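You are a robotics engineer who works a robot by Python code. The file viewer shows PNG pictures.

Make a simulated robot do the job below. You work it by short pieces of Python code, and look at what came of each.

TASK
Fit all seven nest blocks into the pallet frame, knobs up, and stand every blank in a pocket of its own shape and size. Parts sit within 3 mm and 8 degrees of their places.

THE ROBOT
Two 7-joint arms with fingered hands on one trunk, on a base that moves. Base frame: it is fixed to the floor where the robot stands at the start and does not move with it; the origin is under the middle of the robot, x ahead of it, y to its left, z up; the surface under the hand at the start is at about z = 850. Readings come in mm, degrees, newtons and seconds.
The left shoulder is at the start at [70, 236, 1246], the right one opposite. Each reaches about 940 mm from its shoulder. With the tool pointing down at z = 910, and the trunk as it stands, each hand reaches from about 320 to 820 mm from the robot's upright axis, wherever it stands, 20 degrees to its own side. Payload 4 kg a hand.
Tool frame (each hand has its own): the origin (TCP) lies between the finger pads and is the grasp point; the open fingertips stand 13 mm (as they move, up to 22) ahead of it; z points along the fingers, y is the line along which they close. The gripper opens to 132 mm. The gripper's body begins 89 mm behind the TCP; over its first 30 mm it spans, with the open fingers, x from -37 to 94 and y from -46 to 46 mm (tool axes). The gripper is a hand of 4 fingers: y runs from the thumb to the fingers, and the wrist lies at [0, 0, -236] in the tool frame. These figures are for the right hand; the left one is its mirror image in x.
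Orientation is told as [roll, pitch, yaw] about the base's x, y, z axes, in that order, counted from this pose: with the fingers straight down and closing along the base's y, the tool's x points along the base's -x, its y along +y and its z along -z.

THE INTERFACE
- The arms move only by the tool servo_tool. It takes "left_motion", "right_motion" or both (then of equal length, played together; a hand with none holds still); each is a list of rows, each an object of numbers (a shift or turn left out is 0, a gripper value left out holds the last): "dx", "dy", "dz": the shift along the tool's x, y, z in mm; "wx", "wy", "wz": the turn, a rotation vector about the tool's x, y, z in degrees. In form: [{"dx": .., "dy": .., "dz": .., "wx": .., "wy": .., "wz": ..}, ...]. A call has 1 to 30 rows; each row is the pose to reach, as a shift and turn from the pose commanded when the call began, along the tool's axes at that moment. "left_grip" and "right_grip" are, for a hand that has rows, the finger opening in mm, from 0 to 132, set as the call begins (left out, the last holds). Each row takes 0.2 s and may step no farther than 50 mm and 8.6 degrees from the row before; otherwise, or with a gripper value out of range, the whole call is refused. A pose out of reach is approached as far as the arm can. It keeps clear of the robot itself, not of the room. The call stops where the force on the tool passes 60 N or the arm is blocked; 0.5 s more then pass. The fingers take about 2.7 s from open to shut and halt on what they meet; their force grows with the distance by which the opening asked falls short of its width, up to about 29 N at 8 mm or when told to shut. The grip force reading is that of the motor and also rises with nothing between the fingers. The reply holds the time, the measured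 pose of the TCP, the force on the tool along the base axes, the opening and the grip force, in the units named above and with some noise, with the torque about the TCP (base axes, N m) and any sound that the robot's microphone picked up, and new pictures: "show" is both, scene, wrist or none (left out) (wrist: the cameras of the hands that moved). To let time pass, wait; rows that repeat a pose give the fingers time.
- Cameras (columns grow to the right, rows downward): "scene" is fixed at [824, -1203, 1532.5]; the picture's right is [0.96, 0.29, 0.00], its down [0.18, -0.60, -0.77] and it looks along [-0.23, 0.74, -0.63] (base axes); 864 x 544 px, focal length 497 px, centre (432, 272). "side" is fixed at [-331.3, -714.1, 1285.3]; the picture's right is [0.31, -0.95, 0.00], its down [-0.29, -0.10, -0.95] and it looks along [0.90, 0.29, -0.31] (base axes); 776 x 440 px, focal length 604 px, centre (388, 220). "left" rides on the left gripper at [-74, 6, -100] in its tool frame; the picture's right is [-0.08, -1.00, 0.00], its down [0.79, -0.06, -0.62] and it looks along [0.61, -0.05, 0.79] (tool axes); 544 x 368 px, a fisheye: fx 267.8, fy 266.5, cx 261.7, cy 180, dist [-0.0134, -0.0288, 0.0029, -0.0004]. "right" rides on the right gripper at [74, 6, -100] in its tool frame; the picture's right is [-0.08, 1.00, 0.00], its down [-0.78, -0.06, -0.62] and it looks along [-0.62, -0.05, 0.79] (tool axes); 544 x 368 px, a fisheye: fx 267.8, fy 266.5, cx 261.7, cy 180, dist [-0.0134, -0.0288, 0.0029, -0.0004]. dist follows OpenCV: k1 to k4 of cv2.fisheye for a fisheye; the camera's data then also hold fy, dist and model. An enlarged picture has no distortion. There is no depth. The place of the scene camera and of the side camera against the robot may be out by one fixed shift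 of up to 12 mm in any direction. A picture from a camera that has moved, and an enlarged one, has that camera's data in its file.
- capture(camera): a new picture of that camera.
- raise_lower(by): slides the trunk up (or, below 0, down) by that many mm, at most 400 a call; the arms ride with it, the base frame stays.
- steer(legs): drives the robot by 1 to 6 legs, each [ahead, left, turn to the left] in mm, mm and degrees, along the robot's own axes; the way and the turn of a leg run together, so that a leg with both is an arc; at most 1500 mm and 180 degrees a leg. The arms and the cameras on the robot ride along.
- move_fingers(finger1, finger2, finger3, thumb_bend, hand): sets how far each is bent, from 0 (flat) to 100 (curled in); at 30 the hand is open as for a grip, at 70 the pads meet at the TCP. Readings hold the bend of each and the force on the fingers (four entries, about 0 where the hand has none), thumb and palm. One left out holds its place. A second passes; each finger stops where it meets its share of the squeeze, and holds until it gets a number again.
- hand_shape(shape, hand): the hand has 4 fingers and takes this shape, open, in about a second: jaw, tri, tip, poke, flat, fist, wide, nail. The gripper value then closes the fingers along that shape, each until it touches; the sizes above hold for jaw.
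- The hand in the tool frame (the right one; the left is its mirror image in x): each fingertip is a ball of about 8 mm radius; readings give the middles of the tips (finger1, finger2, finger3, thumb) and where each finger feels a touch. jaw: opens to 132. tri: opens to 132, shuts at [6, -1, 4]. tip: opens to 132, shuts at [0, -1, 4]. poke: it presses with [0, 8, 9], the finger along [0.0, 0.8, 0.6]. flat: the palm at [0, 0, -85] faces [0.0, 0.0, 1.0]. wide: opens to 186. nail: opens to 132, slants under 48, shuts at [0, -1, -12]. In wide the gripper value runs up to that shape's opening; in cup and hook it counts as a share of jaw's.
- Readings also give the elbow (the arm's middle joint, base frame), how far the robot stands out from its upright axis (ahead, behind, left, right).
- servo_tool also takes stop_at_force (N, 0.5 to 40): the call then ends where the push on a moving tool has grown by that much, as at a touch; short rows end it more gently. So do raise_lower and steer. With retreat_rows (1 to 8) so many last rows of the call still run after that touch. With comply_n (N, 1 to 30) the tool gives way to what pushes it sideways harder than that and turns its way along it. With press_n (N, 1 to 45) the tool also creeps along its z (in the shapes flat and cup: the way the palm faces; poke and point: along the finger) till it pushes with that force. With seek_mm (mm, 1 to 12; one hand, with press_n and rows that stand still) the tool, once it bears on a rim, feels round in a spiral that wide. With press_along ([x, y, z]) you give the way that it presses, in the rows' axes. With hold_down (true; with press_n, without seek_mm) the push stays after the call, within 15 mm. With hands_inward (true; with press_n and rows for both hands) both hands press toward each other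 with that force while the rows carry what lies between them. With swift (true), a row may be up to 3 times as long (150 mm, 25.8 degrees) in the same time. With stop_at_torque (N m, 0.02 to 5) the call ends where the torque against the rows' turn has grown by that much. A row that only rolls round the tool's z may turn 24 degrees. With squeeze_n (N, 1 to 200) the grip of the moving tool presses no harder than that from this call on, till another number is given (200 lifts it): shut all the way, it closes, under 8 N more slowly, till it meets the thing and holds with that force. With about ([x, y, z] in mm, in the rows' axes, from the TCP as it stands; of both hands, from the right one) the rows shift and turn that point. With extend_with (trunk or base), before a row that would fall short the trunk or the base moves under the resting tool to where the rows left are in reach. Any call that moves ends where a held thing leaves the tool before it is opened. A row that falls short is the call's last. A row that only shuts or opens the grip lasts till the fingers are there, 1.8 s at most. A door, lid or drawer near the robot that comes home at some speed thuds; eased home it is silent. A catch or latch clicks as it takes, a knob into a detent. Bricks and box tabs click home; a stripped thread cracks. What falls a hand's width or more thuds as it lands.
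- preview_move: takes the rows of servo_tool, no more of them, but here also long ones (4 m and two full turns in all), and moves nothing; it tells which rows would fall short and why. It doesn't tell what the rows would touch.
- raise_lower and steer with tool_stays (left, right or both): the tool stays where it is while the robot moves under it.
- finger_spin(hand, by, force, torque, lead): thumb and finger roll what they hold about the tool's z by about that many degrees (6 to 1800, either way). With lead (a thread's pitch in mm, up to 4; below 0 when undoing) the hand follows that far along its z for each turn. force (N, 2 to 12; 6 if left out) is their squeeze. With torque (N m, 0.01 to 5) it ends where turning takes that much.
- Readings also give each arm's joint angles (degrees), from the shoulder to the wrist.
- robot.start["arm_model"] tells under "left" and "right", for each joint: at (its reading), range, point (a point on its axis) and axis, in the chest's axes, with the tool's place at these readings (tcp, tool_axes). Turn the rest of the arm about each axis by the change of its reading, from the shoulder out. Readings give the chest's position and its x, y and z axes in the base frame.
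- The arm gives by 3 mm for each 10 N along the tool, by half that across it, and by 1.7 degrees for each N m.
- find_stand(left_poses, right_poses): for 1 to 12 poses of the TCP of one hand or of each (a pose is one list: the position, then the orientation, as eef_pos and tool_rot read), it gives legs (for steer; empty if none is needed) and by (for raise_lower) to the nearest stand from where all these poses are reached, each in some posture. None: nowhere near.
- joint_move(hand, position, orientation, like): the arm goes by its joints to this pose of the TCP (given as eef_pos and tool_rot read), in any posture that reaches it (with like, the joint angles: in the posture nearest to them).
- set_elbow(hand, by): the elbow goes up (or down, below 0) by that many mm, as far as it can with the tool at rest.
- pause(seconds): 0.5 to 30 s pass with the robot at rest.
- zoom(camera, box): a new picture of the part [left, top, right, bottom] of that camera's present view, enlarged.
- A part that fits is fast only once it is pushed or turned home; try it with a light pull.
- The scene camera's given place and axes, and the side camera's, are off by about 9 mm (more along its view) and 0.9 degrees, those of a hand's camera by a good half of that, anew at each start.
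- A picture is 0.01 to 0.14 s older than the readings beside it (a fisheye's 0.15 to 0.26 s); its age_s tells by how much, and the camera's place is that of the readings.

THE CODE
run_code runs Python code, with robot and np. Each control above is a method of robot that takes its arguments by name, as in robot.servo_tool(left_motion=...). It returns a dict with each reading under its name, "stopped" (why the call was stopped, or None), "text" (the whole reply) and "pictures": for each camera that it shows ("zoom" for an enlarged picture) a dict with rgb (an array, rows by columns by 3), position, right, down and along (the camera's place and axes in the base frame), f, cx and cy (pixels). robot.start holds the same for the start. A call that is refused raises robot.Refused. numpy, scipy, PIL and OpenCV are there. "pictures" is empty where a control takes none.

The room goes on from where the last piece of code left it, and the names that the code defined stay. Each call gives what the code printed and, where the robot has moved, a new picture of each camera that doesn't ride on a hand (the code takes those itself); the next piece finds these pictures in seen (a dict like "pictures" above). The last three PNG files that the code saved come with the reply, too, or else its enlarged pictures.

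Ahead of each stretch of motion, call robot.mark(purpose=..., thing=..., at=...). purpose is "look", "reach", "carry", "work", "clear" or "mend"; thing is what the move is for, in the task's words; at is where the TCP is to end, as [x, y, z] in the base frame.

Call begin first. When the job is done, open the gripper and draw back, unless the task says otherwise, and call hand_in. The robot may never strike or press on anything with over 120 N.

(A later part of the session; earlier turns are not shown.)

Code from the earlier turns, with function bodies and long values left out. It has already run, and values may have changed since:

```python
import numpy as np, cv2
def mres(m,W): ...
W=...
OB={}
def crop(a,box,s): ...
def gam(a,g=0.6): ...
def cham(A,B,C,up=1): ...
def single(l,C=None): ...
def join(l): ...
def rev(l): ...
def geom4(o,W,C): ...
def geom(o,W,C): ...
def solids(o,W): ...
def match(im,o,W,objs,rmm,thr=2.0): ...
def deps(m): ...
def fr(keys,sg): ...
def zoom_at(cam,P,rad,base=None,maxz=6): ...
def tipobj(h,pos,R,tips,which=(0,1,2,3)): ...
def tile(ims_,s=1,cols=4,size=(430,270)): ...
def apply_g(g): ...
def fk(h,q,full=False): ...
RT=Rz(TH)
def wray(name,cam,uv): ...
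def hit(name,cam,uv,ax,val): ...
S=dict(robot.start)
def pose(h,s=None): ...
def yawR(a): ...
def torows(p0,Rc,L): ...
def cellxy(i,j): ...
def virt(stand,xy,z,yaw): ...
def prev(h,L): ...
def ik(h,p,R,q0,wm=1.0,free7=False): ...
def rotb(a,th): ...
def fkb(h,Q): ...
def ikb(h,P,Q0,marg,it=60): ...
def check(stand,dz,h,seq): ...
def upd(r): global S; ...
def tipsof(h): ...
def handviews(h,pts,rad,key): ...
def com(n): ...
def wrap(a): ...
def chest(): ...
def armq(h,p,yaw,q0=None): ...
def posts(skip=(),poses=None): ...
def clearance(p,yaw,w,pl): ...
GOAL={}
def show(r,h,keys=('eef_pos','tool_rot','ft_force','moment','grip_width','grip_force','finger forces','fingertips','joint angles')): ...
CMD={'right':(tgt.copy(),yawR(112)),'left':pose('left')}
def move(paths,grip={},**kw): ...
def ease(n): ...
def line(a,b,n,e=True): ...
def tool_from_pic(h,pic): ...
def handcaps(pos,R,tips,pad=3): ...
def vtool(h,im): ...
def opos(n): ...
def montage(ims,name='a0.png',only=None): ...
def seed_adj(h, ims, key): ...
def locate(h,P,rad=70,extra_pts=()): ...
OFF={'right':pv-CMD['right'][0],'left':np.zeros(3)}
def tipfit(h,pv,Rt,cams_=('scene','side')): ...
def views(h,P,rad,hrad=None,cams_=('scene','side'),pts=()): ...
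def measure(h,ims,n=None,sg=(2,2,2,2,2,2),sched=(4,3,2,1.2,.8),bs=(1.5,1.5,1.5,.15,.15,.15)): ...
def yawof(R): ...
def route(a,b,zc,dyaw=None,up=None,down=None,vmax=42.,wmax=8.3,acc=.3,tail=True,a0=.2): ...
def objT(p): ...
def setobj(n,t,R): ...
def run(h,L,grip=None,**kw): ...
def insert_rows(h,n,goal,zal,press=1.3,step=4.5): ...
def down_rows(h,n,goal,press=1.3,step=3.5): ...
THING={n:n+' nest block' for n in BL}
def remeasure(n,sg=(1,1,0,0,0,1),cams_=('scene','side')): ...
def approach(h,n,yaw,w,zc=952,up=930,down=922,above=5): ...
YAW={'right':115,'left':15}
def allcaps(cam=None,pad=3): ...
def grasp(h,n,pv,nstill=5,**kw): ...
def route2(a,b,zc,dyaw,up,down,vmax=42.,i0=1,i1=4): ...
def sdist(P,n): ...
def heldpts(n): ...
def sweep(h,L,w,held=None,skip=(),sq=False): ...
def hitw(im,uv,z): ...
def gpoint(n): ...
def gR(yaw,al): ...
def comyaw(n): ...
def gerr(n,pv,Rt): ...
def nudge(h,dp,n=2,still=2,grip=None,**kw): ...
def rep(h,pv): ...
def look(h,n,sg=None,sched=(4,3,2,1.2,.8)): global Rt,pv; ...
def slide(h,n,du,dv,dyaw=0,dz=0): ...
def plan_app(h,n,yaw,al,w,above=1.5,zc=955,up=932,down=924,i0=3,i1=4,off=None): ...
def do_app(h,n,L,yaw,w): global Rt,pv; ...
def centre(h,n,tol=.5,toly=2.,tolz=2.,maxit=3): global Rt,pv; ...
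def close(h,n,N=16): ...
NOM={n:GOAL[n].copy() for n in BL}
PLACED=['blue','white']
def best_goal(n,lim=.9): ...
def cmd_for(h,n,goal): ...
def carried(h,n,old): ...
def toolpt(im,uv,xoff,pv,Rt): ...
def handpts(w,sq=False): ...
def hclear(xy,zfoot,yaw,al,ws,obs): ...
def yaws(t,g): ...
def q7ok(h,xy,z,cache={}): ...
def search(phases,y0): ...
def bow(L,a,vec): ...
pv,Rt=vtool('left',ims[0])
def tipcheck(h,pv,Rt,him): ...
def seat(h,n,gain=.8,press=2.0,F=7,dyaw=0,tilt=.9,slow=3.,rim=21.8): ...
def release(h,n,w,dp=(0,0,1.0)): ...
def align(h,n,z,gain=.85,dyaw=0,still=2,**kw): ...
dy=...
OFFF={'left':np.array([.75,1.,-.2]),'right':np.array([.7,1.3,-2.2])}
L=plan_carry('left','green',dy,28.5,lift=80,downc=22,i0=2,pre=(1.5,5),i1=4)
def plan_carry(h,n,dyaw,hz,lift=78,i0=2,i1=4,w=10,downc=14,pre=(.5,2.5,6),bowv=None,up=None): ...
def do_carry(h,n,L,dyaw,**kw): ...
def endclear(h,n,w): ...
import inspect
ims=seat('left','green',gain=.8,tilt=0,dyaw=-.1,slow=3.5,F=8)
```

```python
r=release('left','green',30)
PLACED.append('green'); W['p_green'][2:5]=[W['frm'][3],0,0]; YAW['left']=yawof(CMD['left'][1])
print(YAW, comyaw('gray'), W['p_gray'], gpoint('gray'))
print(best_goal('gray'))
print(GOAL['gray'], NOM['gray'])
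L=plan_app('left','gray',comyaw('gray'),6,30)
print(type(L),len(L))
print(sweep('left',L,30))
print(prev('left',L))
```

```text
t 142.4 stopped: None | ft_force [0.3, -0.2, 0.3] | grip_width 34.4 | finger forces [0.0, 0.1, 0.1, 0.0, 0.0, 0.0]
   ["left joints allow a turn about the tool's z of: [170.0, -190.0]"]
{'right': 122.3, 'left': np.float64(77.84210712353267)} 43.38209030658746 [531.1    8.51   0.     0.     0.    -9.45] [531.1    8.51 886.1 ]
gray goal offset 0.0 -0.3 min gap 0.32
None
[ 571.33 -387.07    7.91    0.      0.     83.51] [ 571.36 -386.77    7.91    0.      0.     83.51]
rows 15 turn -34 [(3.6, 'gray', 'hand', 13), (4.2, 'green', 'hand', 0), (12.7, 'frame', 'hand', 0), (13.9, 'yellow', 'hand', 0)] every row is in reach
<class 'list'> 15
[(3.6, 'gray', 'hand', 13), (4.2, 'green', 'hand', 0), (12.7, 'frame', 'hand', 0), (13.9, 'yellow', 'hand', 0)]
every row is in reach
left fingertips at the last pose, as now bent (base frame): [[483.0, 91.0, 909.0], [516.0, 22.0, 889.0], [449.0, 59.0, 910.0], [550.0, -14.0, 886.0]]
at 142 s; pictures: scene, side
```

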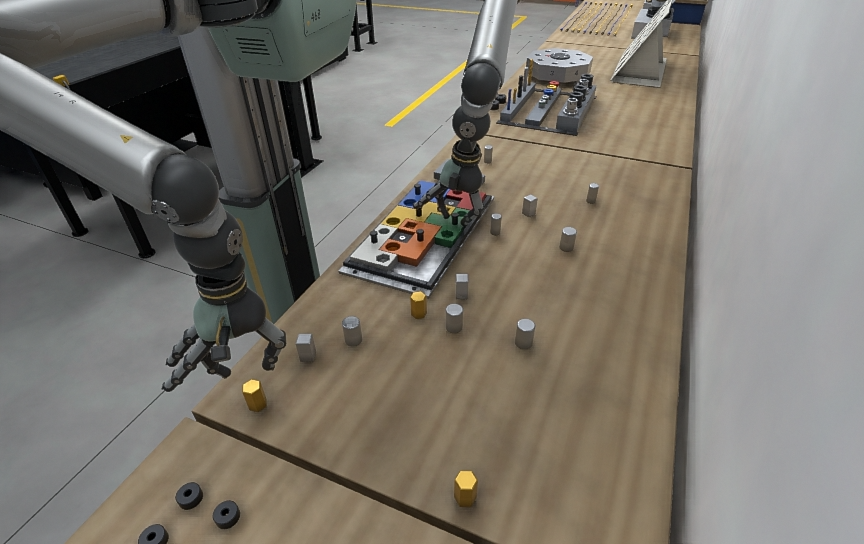

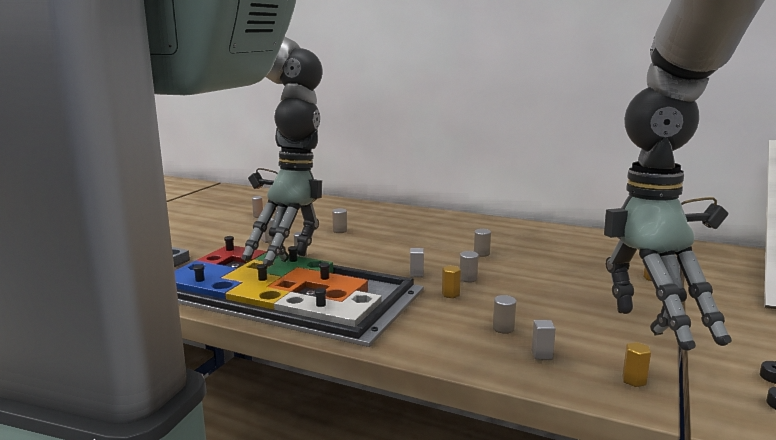

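```python
yg=comyaw('gray')
ims=do_app('left','gray',L,yg,30)
montage(ims)
```

```text
t 145.5 stopped: None | eef_pos [528.8, 7.7, 891.7] | ft_force [0.6, 0.7, 0.2] | grip_width 31.4 | joint angles [82.0, 50.7, -123.8, 121.3, -62.6, -22.0, -69.4]
   ["left joints allow a turn about the tool's z of: [100.0, -240.0]"]
visual TCP [529.78   8.73 891.04] [ 6.04  0.21 43.36] minus cmd [-1.3   2.04 -1.35] {'left': '281/364 med 0.10'}
in pinch [-1.02 -1.48  0.6 ]
at 146 s; pictures: scene, side, a0.png
```

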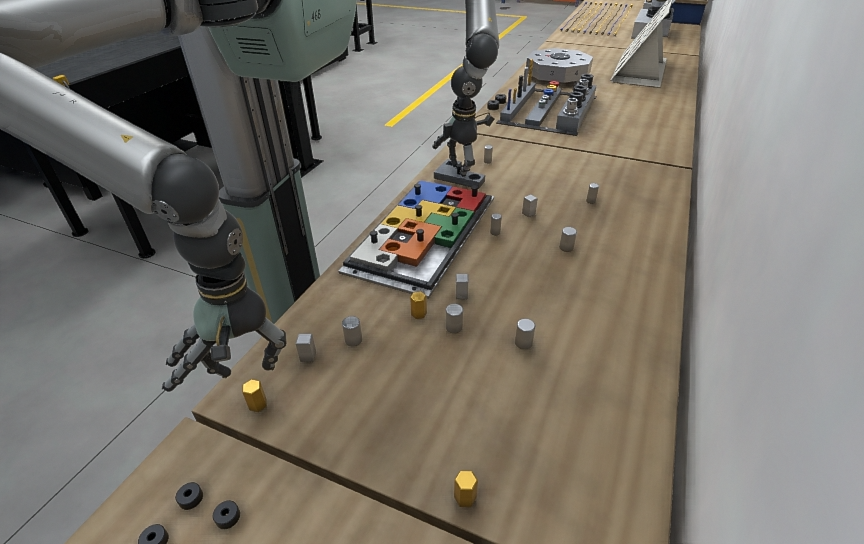

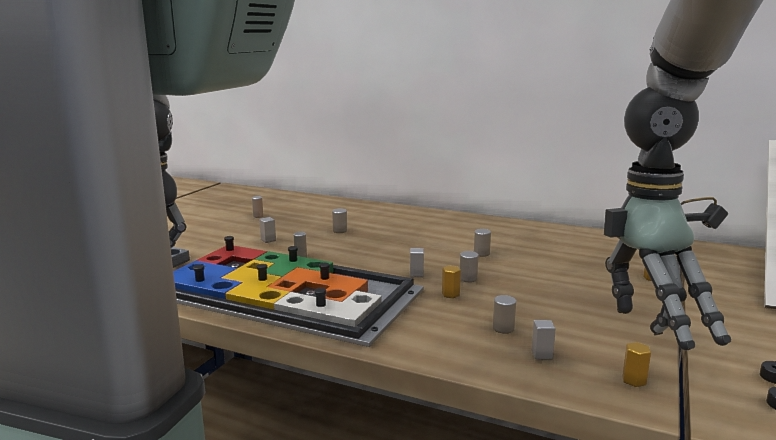

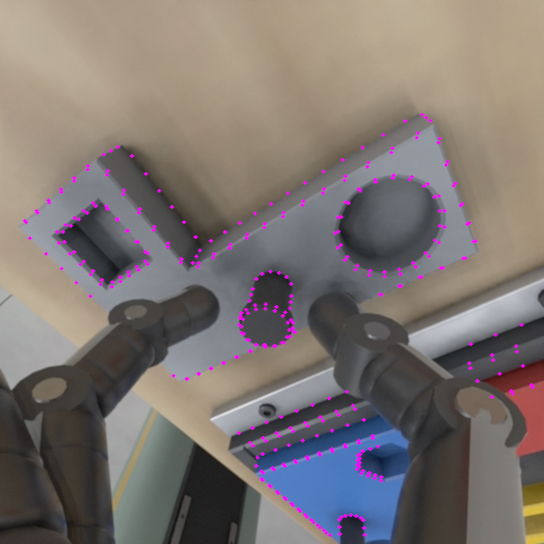

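```python
x=centre('left','gray')
ims=close('left','gray',15)
montage(ims)
```

```text
visual TCP [531.2    8.23 890.24] [ 5.98  0.22 43.38] minus cmd [-1.11  1.73 -1.56] {'left': '283/361 med 0.10'}
in pinch [-0.33 -0.07 -0.06]
t 147.7 stopped: None | ft_force [-0.2, -0.1, 0.3] | grip_width 12.6 | grip_force 15.5 | finger forces [0.0, 9.1, 0.0, 0.1, 8.9, 0.0] | fingertips [[-23.1, 96.9, -6.8], [0.0, 12.8, 4.5], [22.7, 99.6, -10.3], [0.2, -14.9, 2.9]]
   ['left_touch: [-, [-0.1, 7.4, 4.3], -, [-0.7, -8.0, 2.6]]', "left joints allow a turn about the tool's z of: [100.0, -240.0]"]
vTCP [531.47   7.92 890.45] [ 5.95  0.24 43.43] -cmd [-0.83  1.42 -1.34]
gray [531.1    8.65  -0.18   0.15  -0.07  -9.43] sd [0.09 0.16 0.09 0.16 0.1  0.09] {'left': '164/221 med 0.11', 'scene': '139/177 med 0.12'}
in pinch [-0.34  0.37  0.39] reading-cmd [-1.91  1.29 -1.5 ]
err (frame axes) [-84.7  388.64  -8.09   0.15  -0.07 -92.94]
at 148 s; pictures: scene, side, a0.png
```

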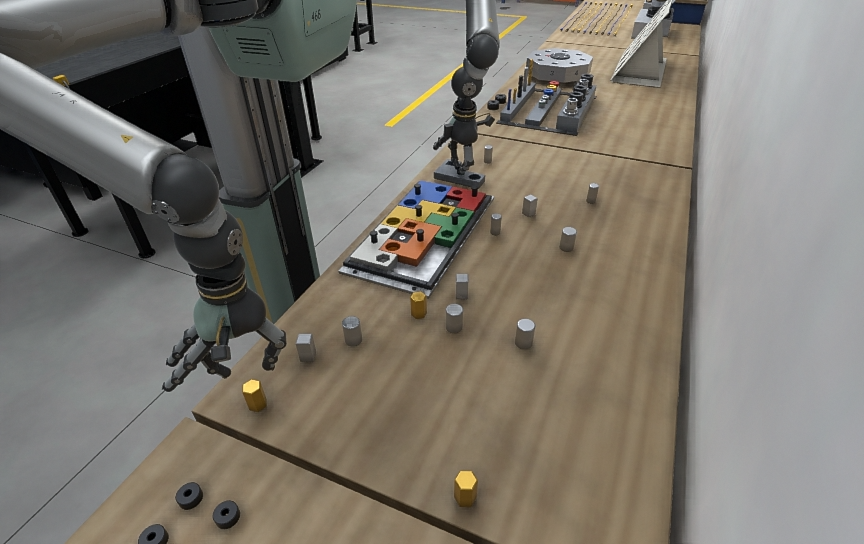

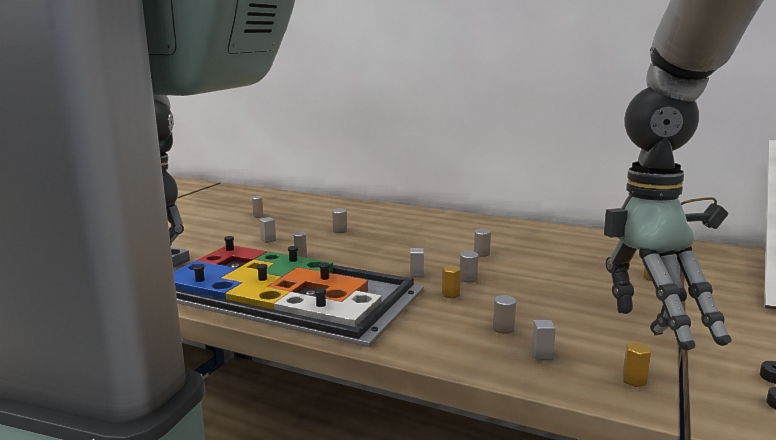

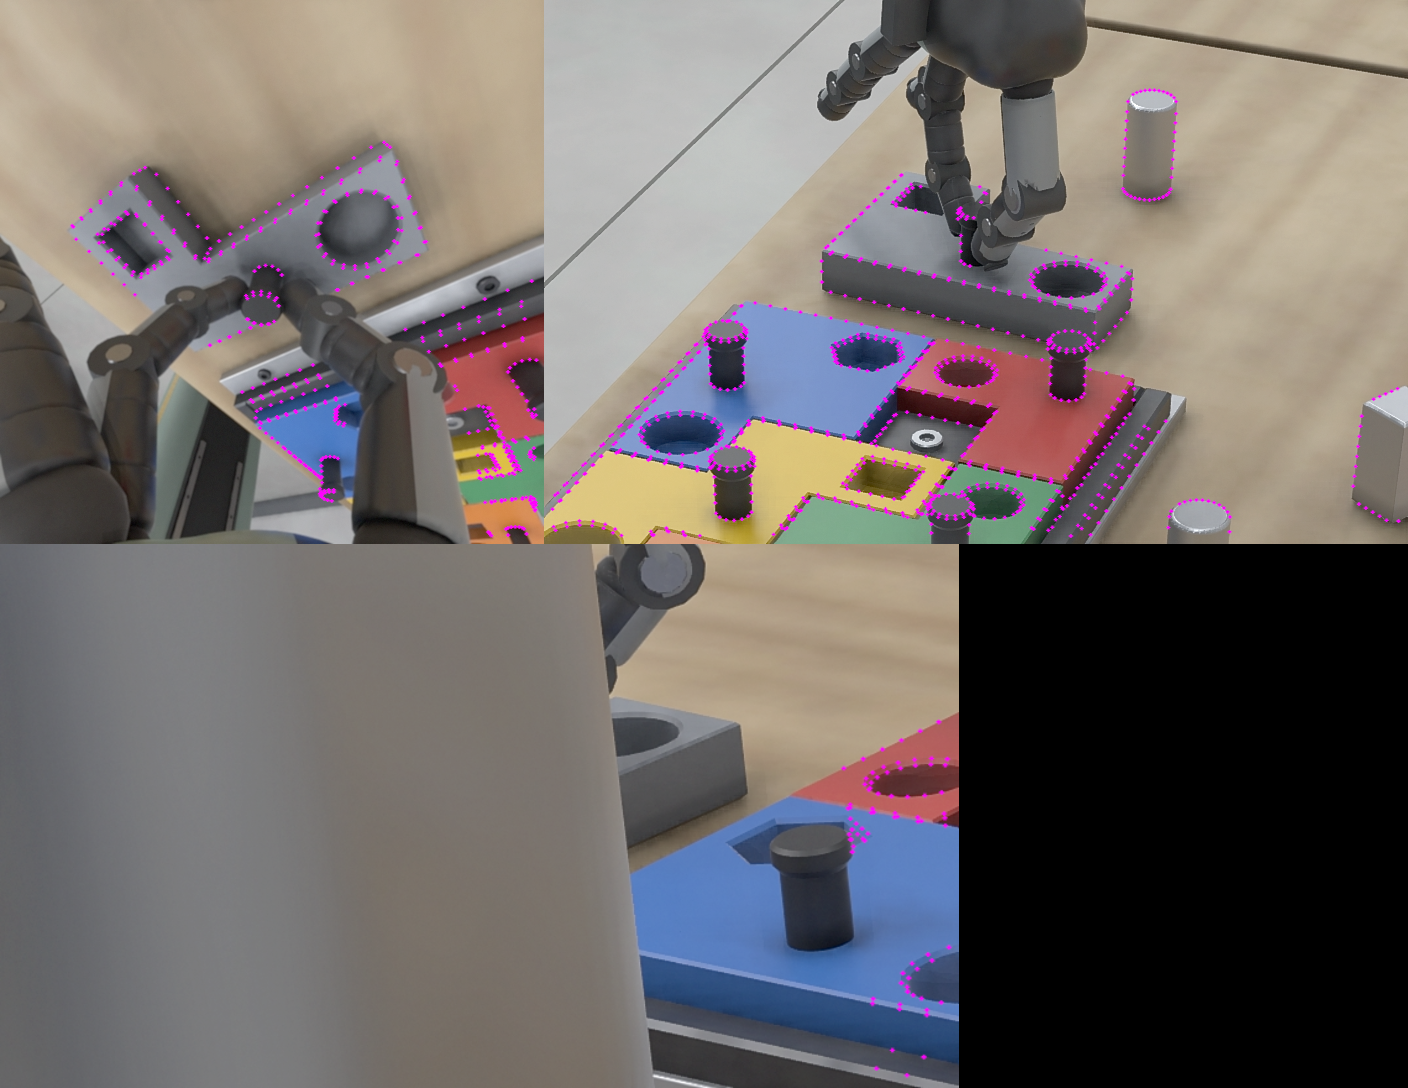

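```python
L=plan_carry('left','gray',92.94,28.5,lift=80,downc=22)
print(len(L))
for p,R in L: print(np.round(p,1), round(yawof(R),1))
print(endclear('left','gray',(12.6,30)))
```

```text
rows 21 turn 93 [(6.8, 'orange', 'held', 19), (6.8, 'white', 'held', 19), (7.3, 'green', 'held', 19), (16.7, 'frame', 'held', 19)] every row is in reach
21
[532.3   6.5 892.3] 43.4
[532.3   6.5 894.3] 43.4
[532.3   6.5 897.8] 43.4
[532.3   6.5 905.4] 47.0
[532.3   6.5 924.5] 54.1
[532.3   6.4 955.1] 61.3
[535.7 -26.7 971.5] 68.4
[539.8 -66.6 971.8] 75.6
[ 543.9 -106.5  971.8] 82.7
[ 548.  -146.4  971.8] 89.9
[ 552.1 -186.3  971.8] 97.0
[ 556.2 -226.2  971.8] 104.2
[ 560.2 -266.1  971.8] 111.3
[ 564.3 -305.9  971.8] 118.5
[ 568.4 -345.8  971.8] 125.6
[ 571.8 -379.1  965.3] 132.8
[ 572.8 -388.   946.5] 136.3
[ 572.8 -388.   934.4] 136.3
[ 572.8 -388.   929.6] 136.3
[ 572.8 -388.   928.4] 136.3
[ 572.8 -388.   928.4] 136.3
clearance at the end [[(12.9, 'orange'), (14.9, 'white')], [(9.0, 'orange'), (13.2, 'frame')]]
None
at 148 s; pictures: scene, side
```

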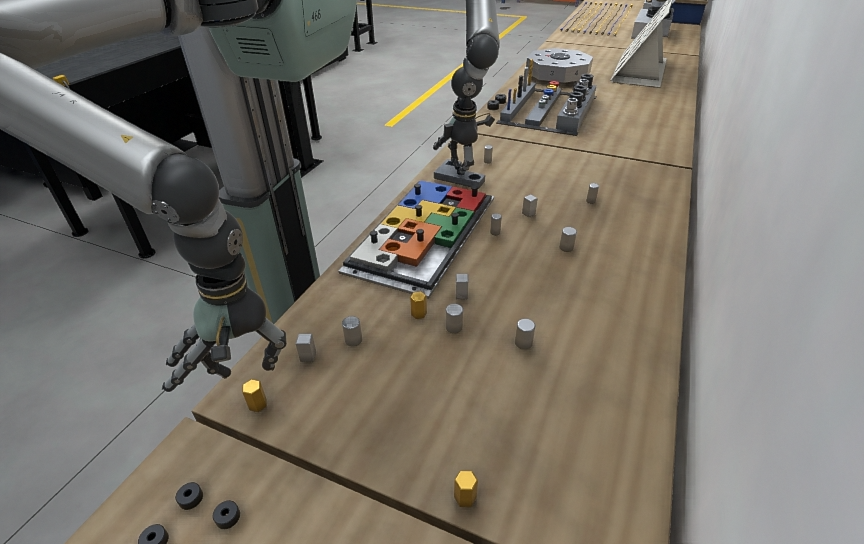

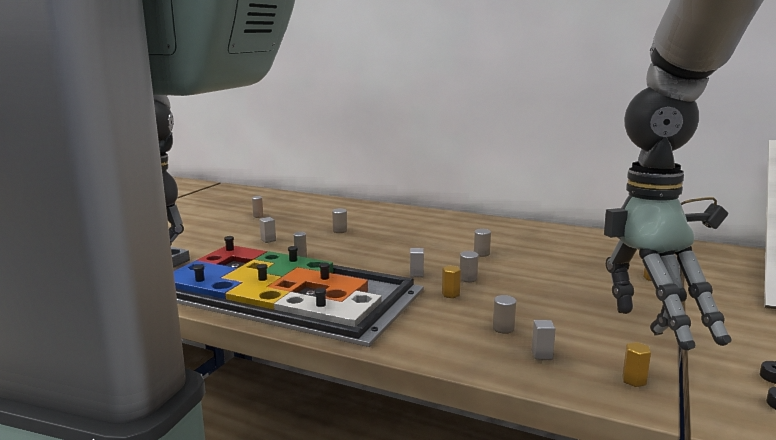

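```python
ims=do_carry('left','gray',L,92.94)
montage(ims)
```

```text
t 152.2 stopped: None | eef_pos [569.7, -386.6, 926.3] | tool_rot [6.1, 0.2, 136.2] | ft_force [-0.7, -0.2, -2.5] | grip_width 11.7 | finger forces [0.0, 13.3, 0.0, 0.1, 12.9, 0.0] | joint angles [79.7, -6.0, -109.0, 89.4, -66.9, -6.5, 51.1]
   ['left_touch: [-, [-0.1, 8.4, 3.1], -, [-0.2, -7.1, 2.8]]', "left joints allow a turn about the tool's z of: [190.0, -130.0]"]
vTCP [ 570.94 -386.98  926.12] [  5.97   0.27 136.31] -cmd [-1.81  1.05 -2.27]
gray [ 571.07 -386.64   35.94    0.91   -1.04   82.54] sd [0.06 0.07 0.05 0.06 0.08 0.05] {'left': '162/213 med 0.13', 'scene': '144/166 med 0.07', 'side': '155/189 med 0.06'}
in pinch [-0.44  0.22 -0.07] reading-cmd [-3.05  1.43 -2.09]
err (frame axes) [-0.31  0.4  28.03  0.91 -1.04 -0.97]
at 152 s; pictures: scene, side, a0.png
```

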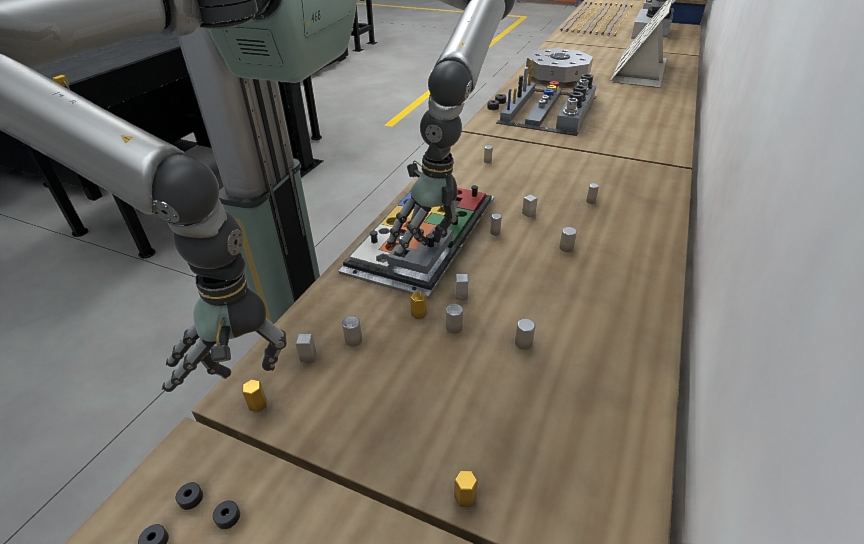

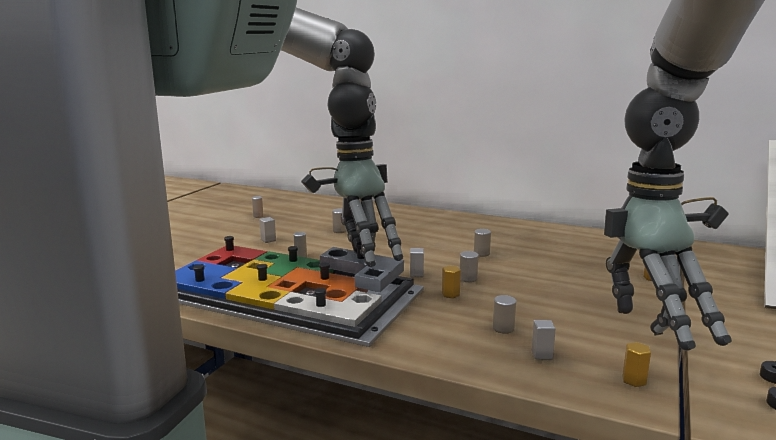

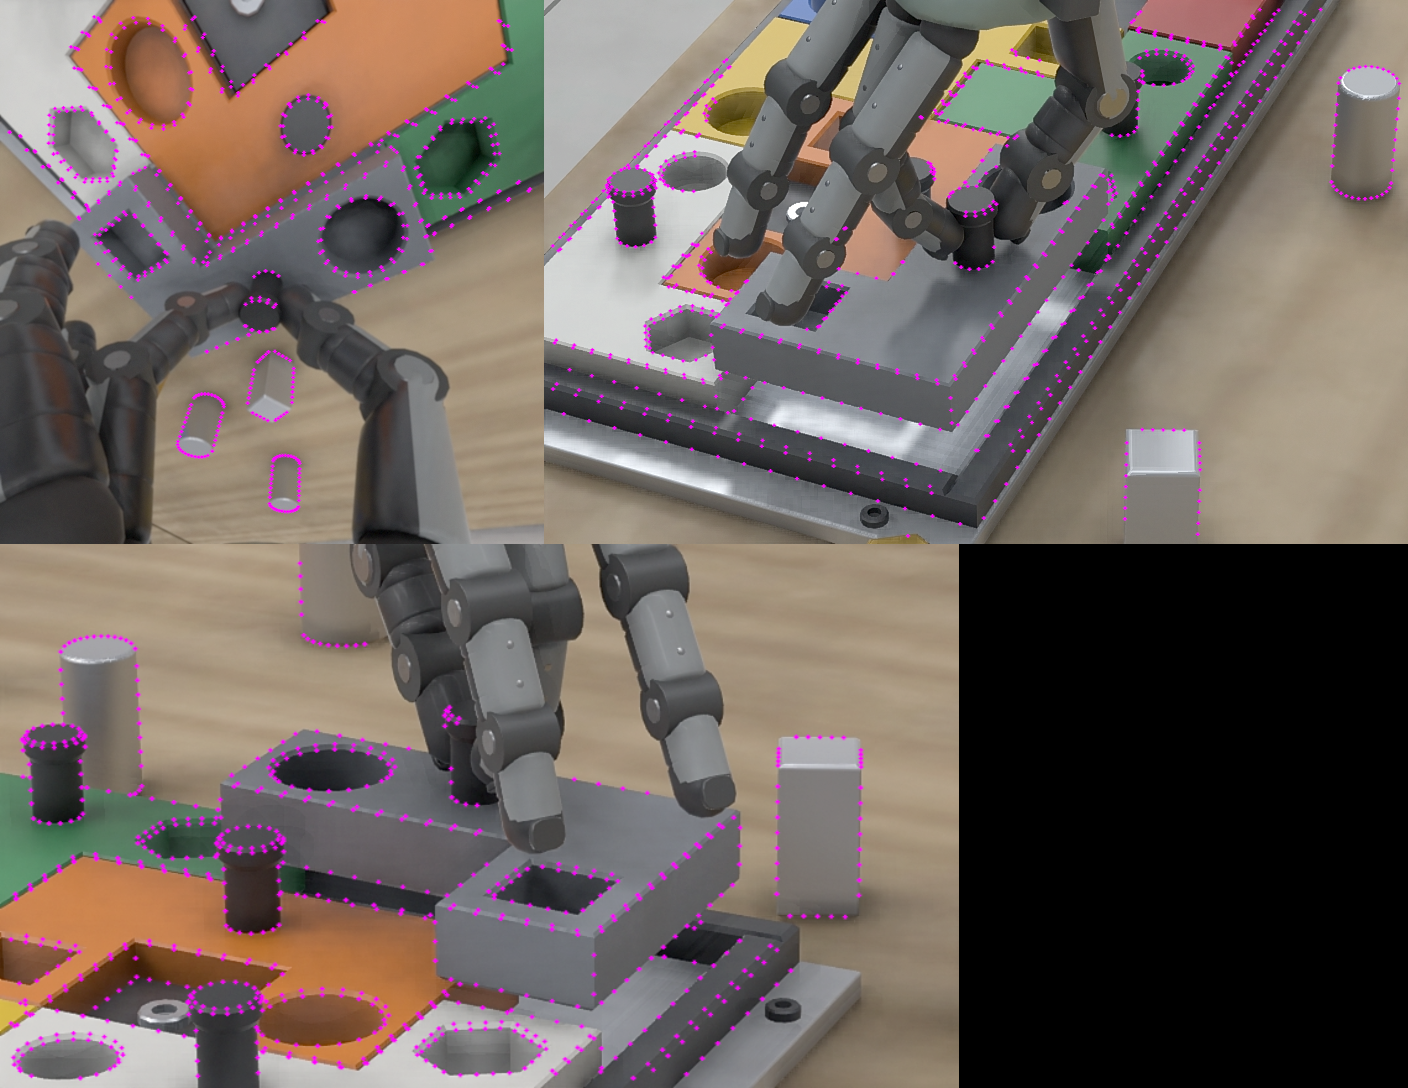

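```python
ims=align('left','gray',24.5,dyaw=0.2)
montage(ims)
```

```text
t 153.1 stopped: None | ft_force [-0.4, -0.1, -2.5] | finger forces [0.0, 13.3, 0.0, 0.0, 12.9, 0.0]
   ['left_touch: [-, [-0.1, 7.7, 3.3], -, [-0.8, -6.8, 3.2]]', "left joints allow a turn about the tool's z of: [190.0, -130.0]"]
vTCP [ 572.51 -385.9   922.9 ] [  6.99   0.01 137.38] -cmd [-1.2   1.83 -1.95]
gray [ 572.02 -386.     32.84    0.36   -0.23   83.58] sd [0.06 0.07 0.05 0.06 0.08 0.05] {'left': '152/216 med 0.13', 'scene': '146/167 med 0.07', 'side': '161/194 med 0.08'}
in pinch [-0.45  0.29 -0.19] reading-cmd [-2.11 -0.16 -1.35]
err (frame axes) [ 0.57  1.14 24.93  0.36 -0.23  0.06]
at 153 s; pictures: scene, side, a0.png
```

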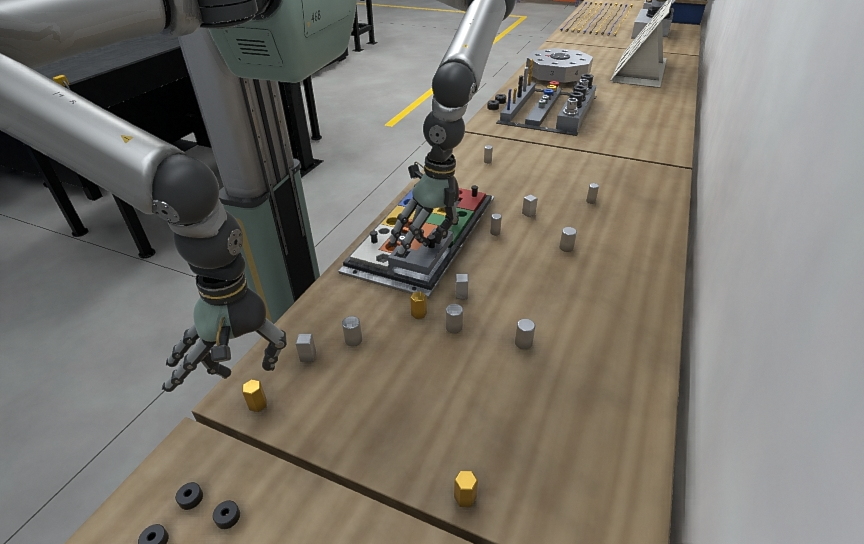

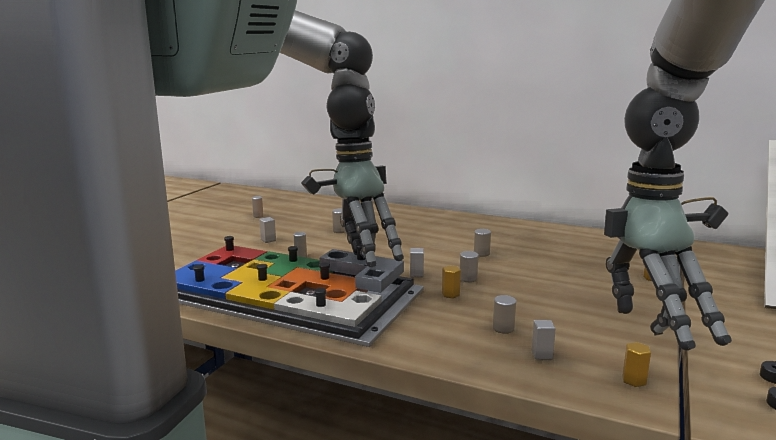

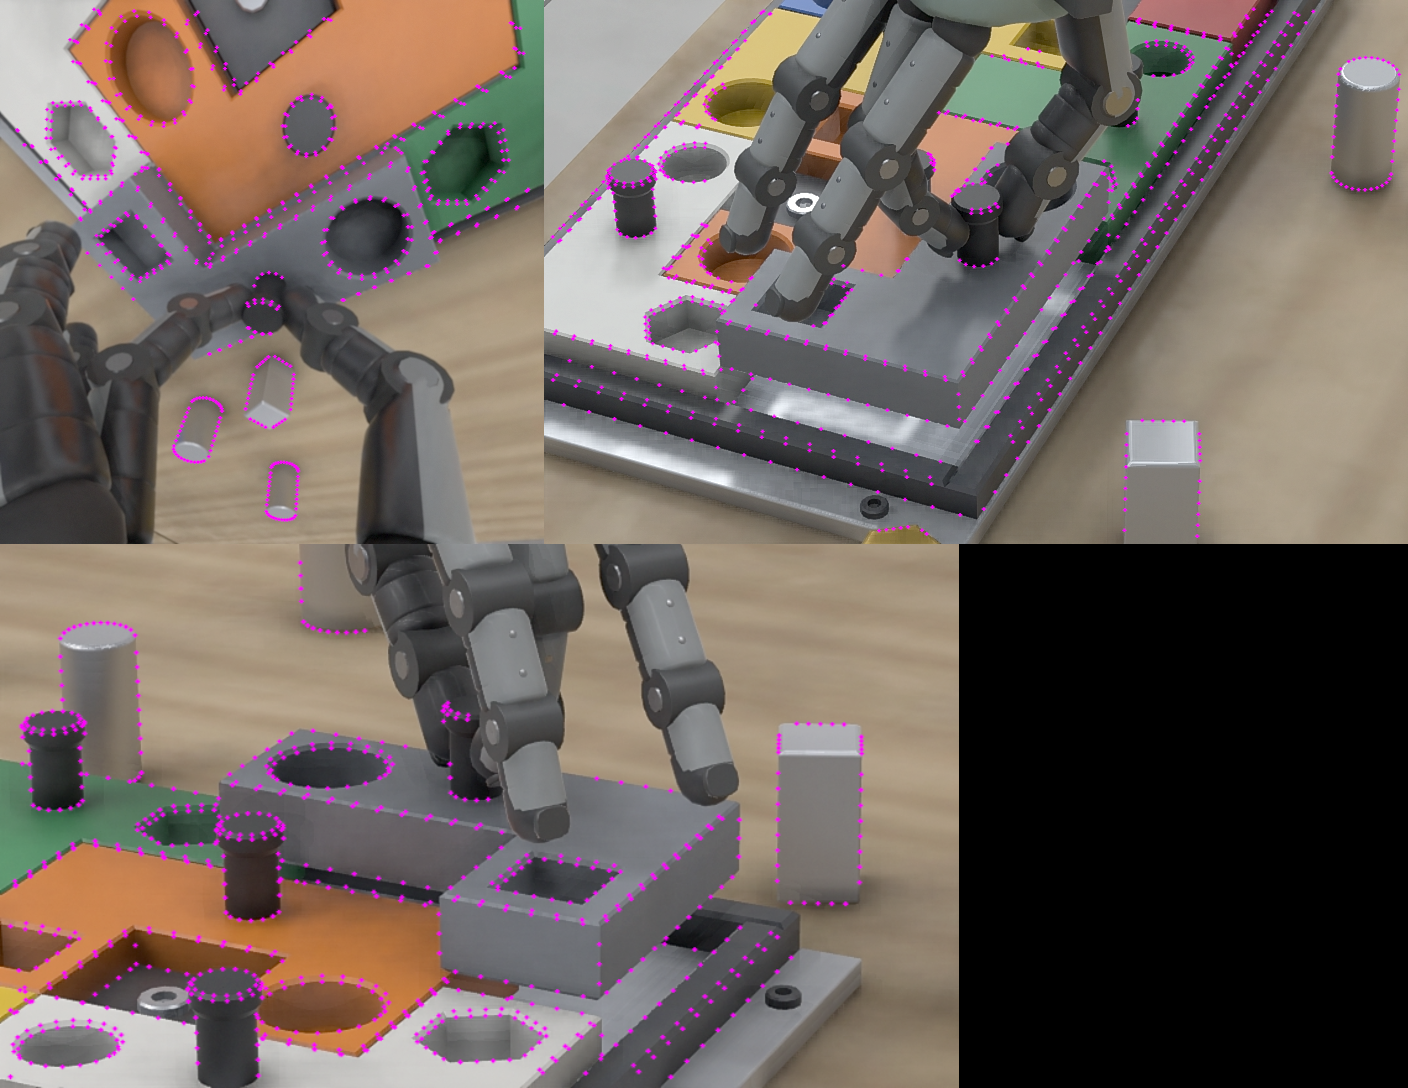

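```python
ims=seat('left','gray',gain=.9,tilt=0.5,dyaw=.15,slow=3.0,F=8)
montage(ims)
```

```text
t 155.7 stopped: stopped in row 11 (left hand): the force on the tool changed by as much as was asked; the commanded pose now lies on the row's line, as far along as the tool got | ft_force [-0.6, 3.2, 1.0] | moment [0.01, 0.05, -0.01] | finger forces [0.0, 13.5, 0.1, 0.0, 15.9, 0.1]
   ['left_touch: [-, [0.2, 6.8, 4.2], -, [-0.2, -7.6, 2.8]]', "left joints allow a turn about the tool's z of: [240.0, -130.0]", "stopped in row 11 (left hand): the force on the tool changed by as much as was asked; the commanded pose now lies on the row's line, as far along as the tool got"]
vTCP [ 572.7  -385.6   901.94] [  7.37   0.03 137.63] -cmd [ 0.5   0.6  -1.56]
gray [ 571.87 -387.91   12.51   -3.84    0.43   83.46] sd [0.06 0.07 0.05 0.07 0.09 0.06] {'left': '133/195 med 0.13', 'scene': '120/146 med 0.05', 'side': '123/152 med 0.05'}
in pinch [-0.72 -0.08 -0.78] reading-cmd [0. 0. 0.]
err (frame axes) [ 0.64 -0.77  4.6  -3.84  0.43 -0.06]
at 156 s; pictures: scene, side, a0.png
```

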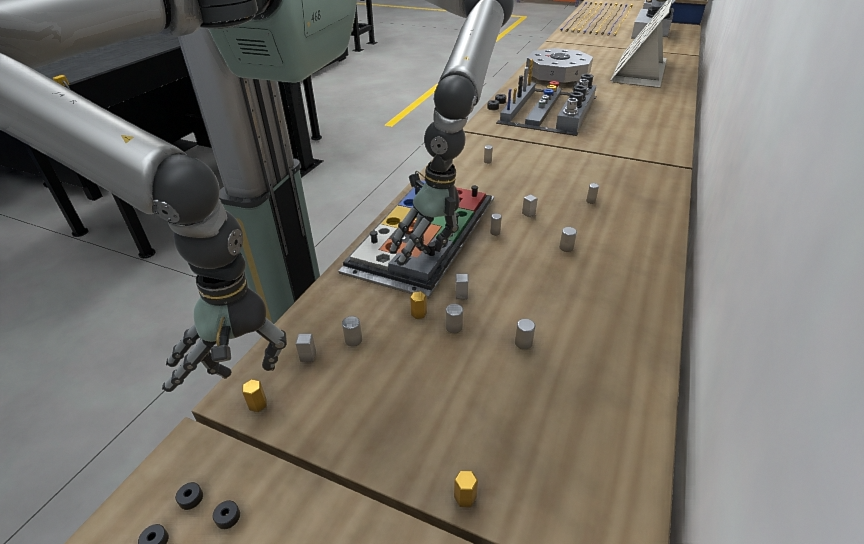

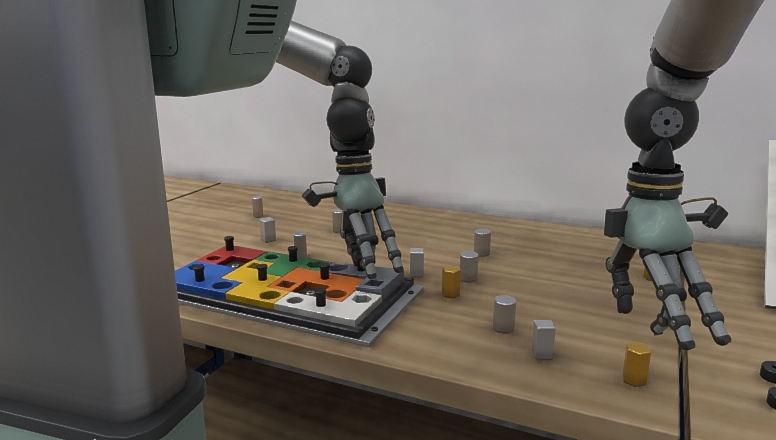

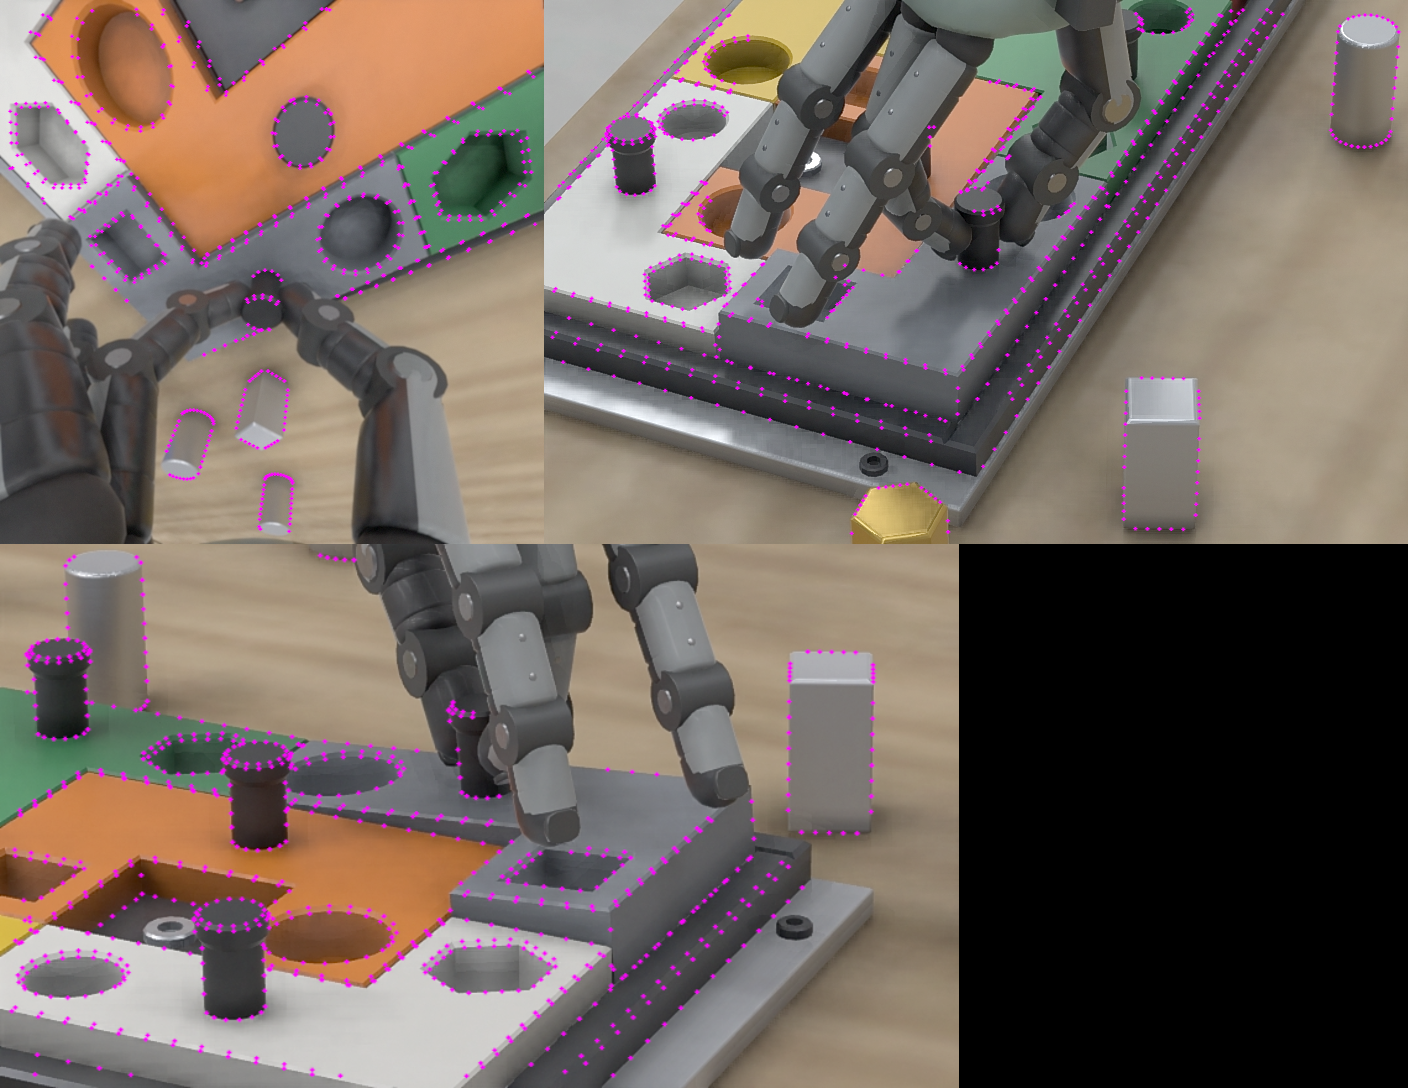

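```python
robot.mark(purpose='mend',thing=THING['gray'],at=[572,-387,910])
old=(pv.copy(),Rt.copy())
r=nudge('left',np.array([-0.6,-0.6,8.0]),n=3,still=2)
W['p_gray'][2]+=7.5; W['p_gray'][3]=-2.0; W['p_gray'][1]+=0.5; W['p_gray'][0]-=0.5
ims=look('left','gray')
montage(ims)
```

```text
vTCP [ 570.54 -388.29  909.31] [  7.37   0.08 137.61] -cmd [-1.06 -1.49 -2.19]
gray [ 569.96 -388.94   19.62   -1.62    0.42   83.52] sd [0.06 0.08 0.05 0.06 0.08 0.05] {'left': '114/191 med 0.22', 'scene': '146/168 med 0.07', 'side': '139/162 med 0.05'}
in pinch [-0.69 -0.44 -0.62] reading-cmd [-1.5 -1.5 -0.4]
err (frame axes) [-1.15 -2.01 11.71 -1.62  0.42  0.01]
at 157 s; pictures: scene, side, a0.png
```

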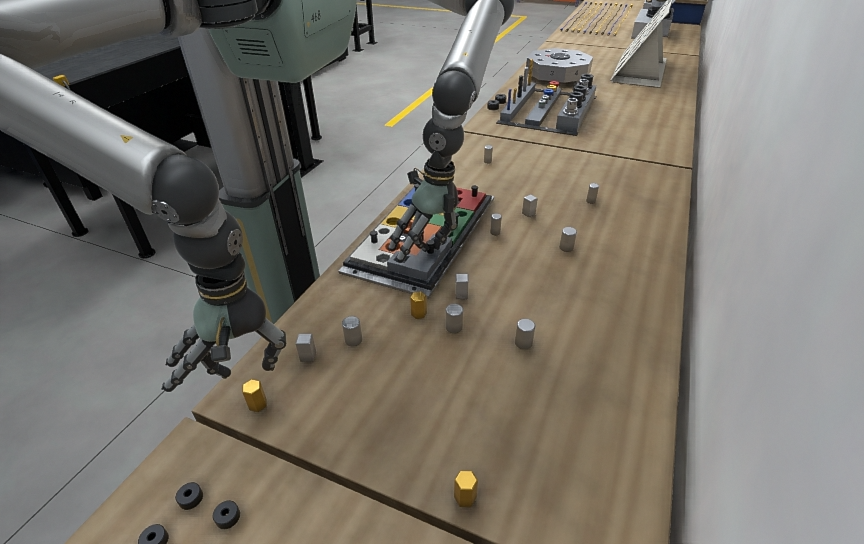

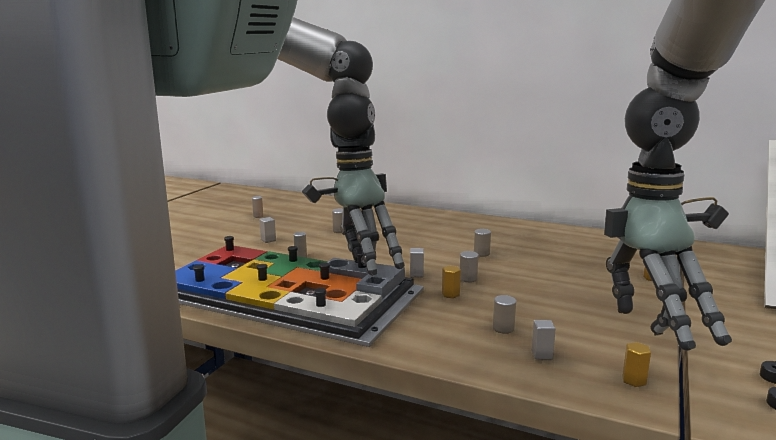

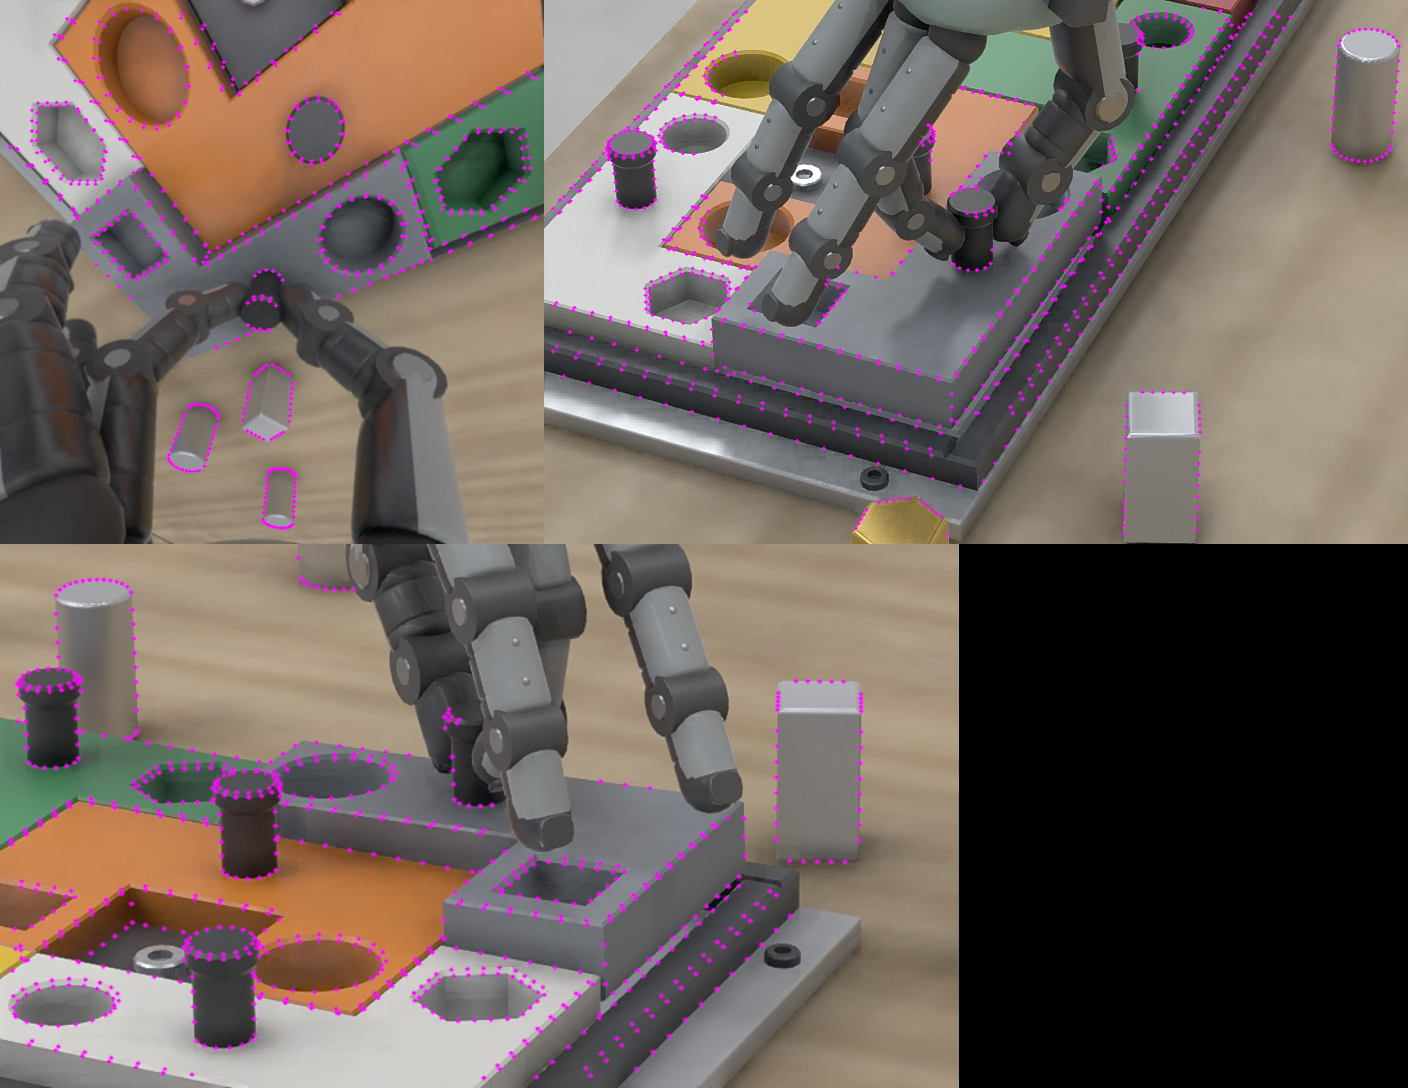

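```python
G0=GOAL['gray'].copy()
GOAL['gray'][:2]+= (RT@np.array([0,0.2,0]))[:2]; GOAL['gray'][3]=0.5
ims=align('left','gray',11.5,gain=.85,dyaw=0.05)
montage(ims)
```

```text
t 157.9 stopped: None | ft_force [-0.4, 0.4, -2.2] | finger forces [0.1, 13.6, 0.0, 0.1, 13.3, 0.1]
   ['left_touch: [-, [0.4, 6.7, 2.8], -, [0.7, -7.2, 2.9]]', "left joints allow a turn about the tool's z of: [240.0, -130.0]"]
vTCP [ 572.46 -387.82  909.58] [  5.84  -0.81 137.65] -cmd [-0.02 -1.29 -1.72]
gray [ 571.66 -387.54   19.68    0.15    0.12   83.41] sd [0.06 0.07 0.05 0.07 0.09 0.05] {'left': '125/198 med 0.20', 'scene': '142/168 med 0.10', 'side': '132/163 med 0.07'}
in pinch [-0.81  0.06 -0.38] reading-cmd [-1.08 -2.46 -0.79]
err (frame axes) [ 0.38 -0.63 11.77 -0.35  0.12 -0.11]
at 158 s; pictures: scene, side, a0.png
```

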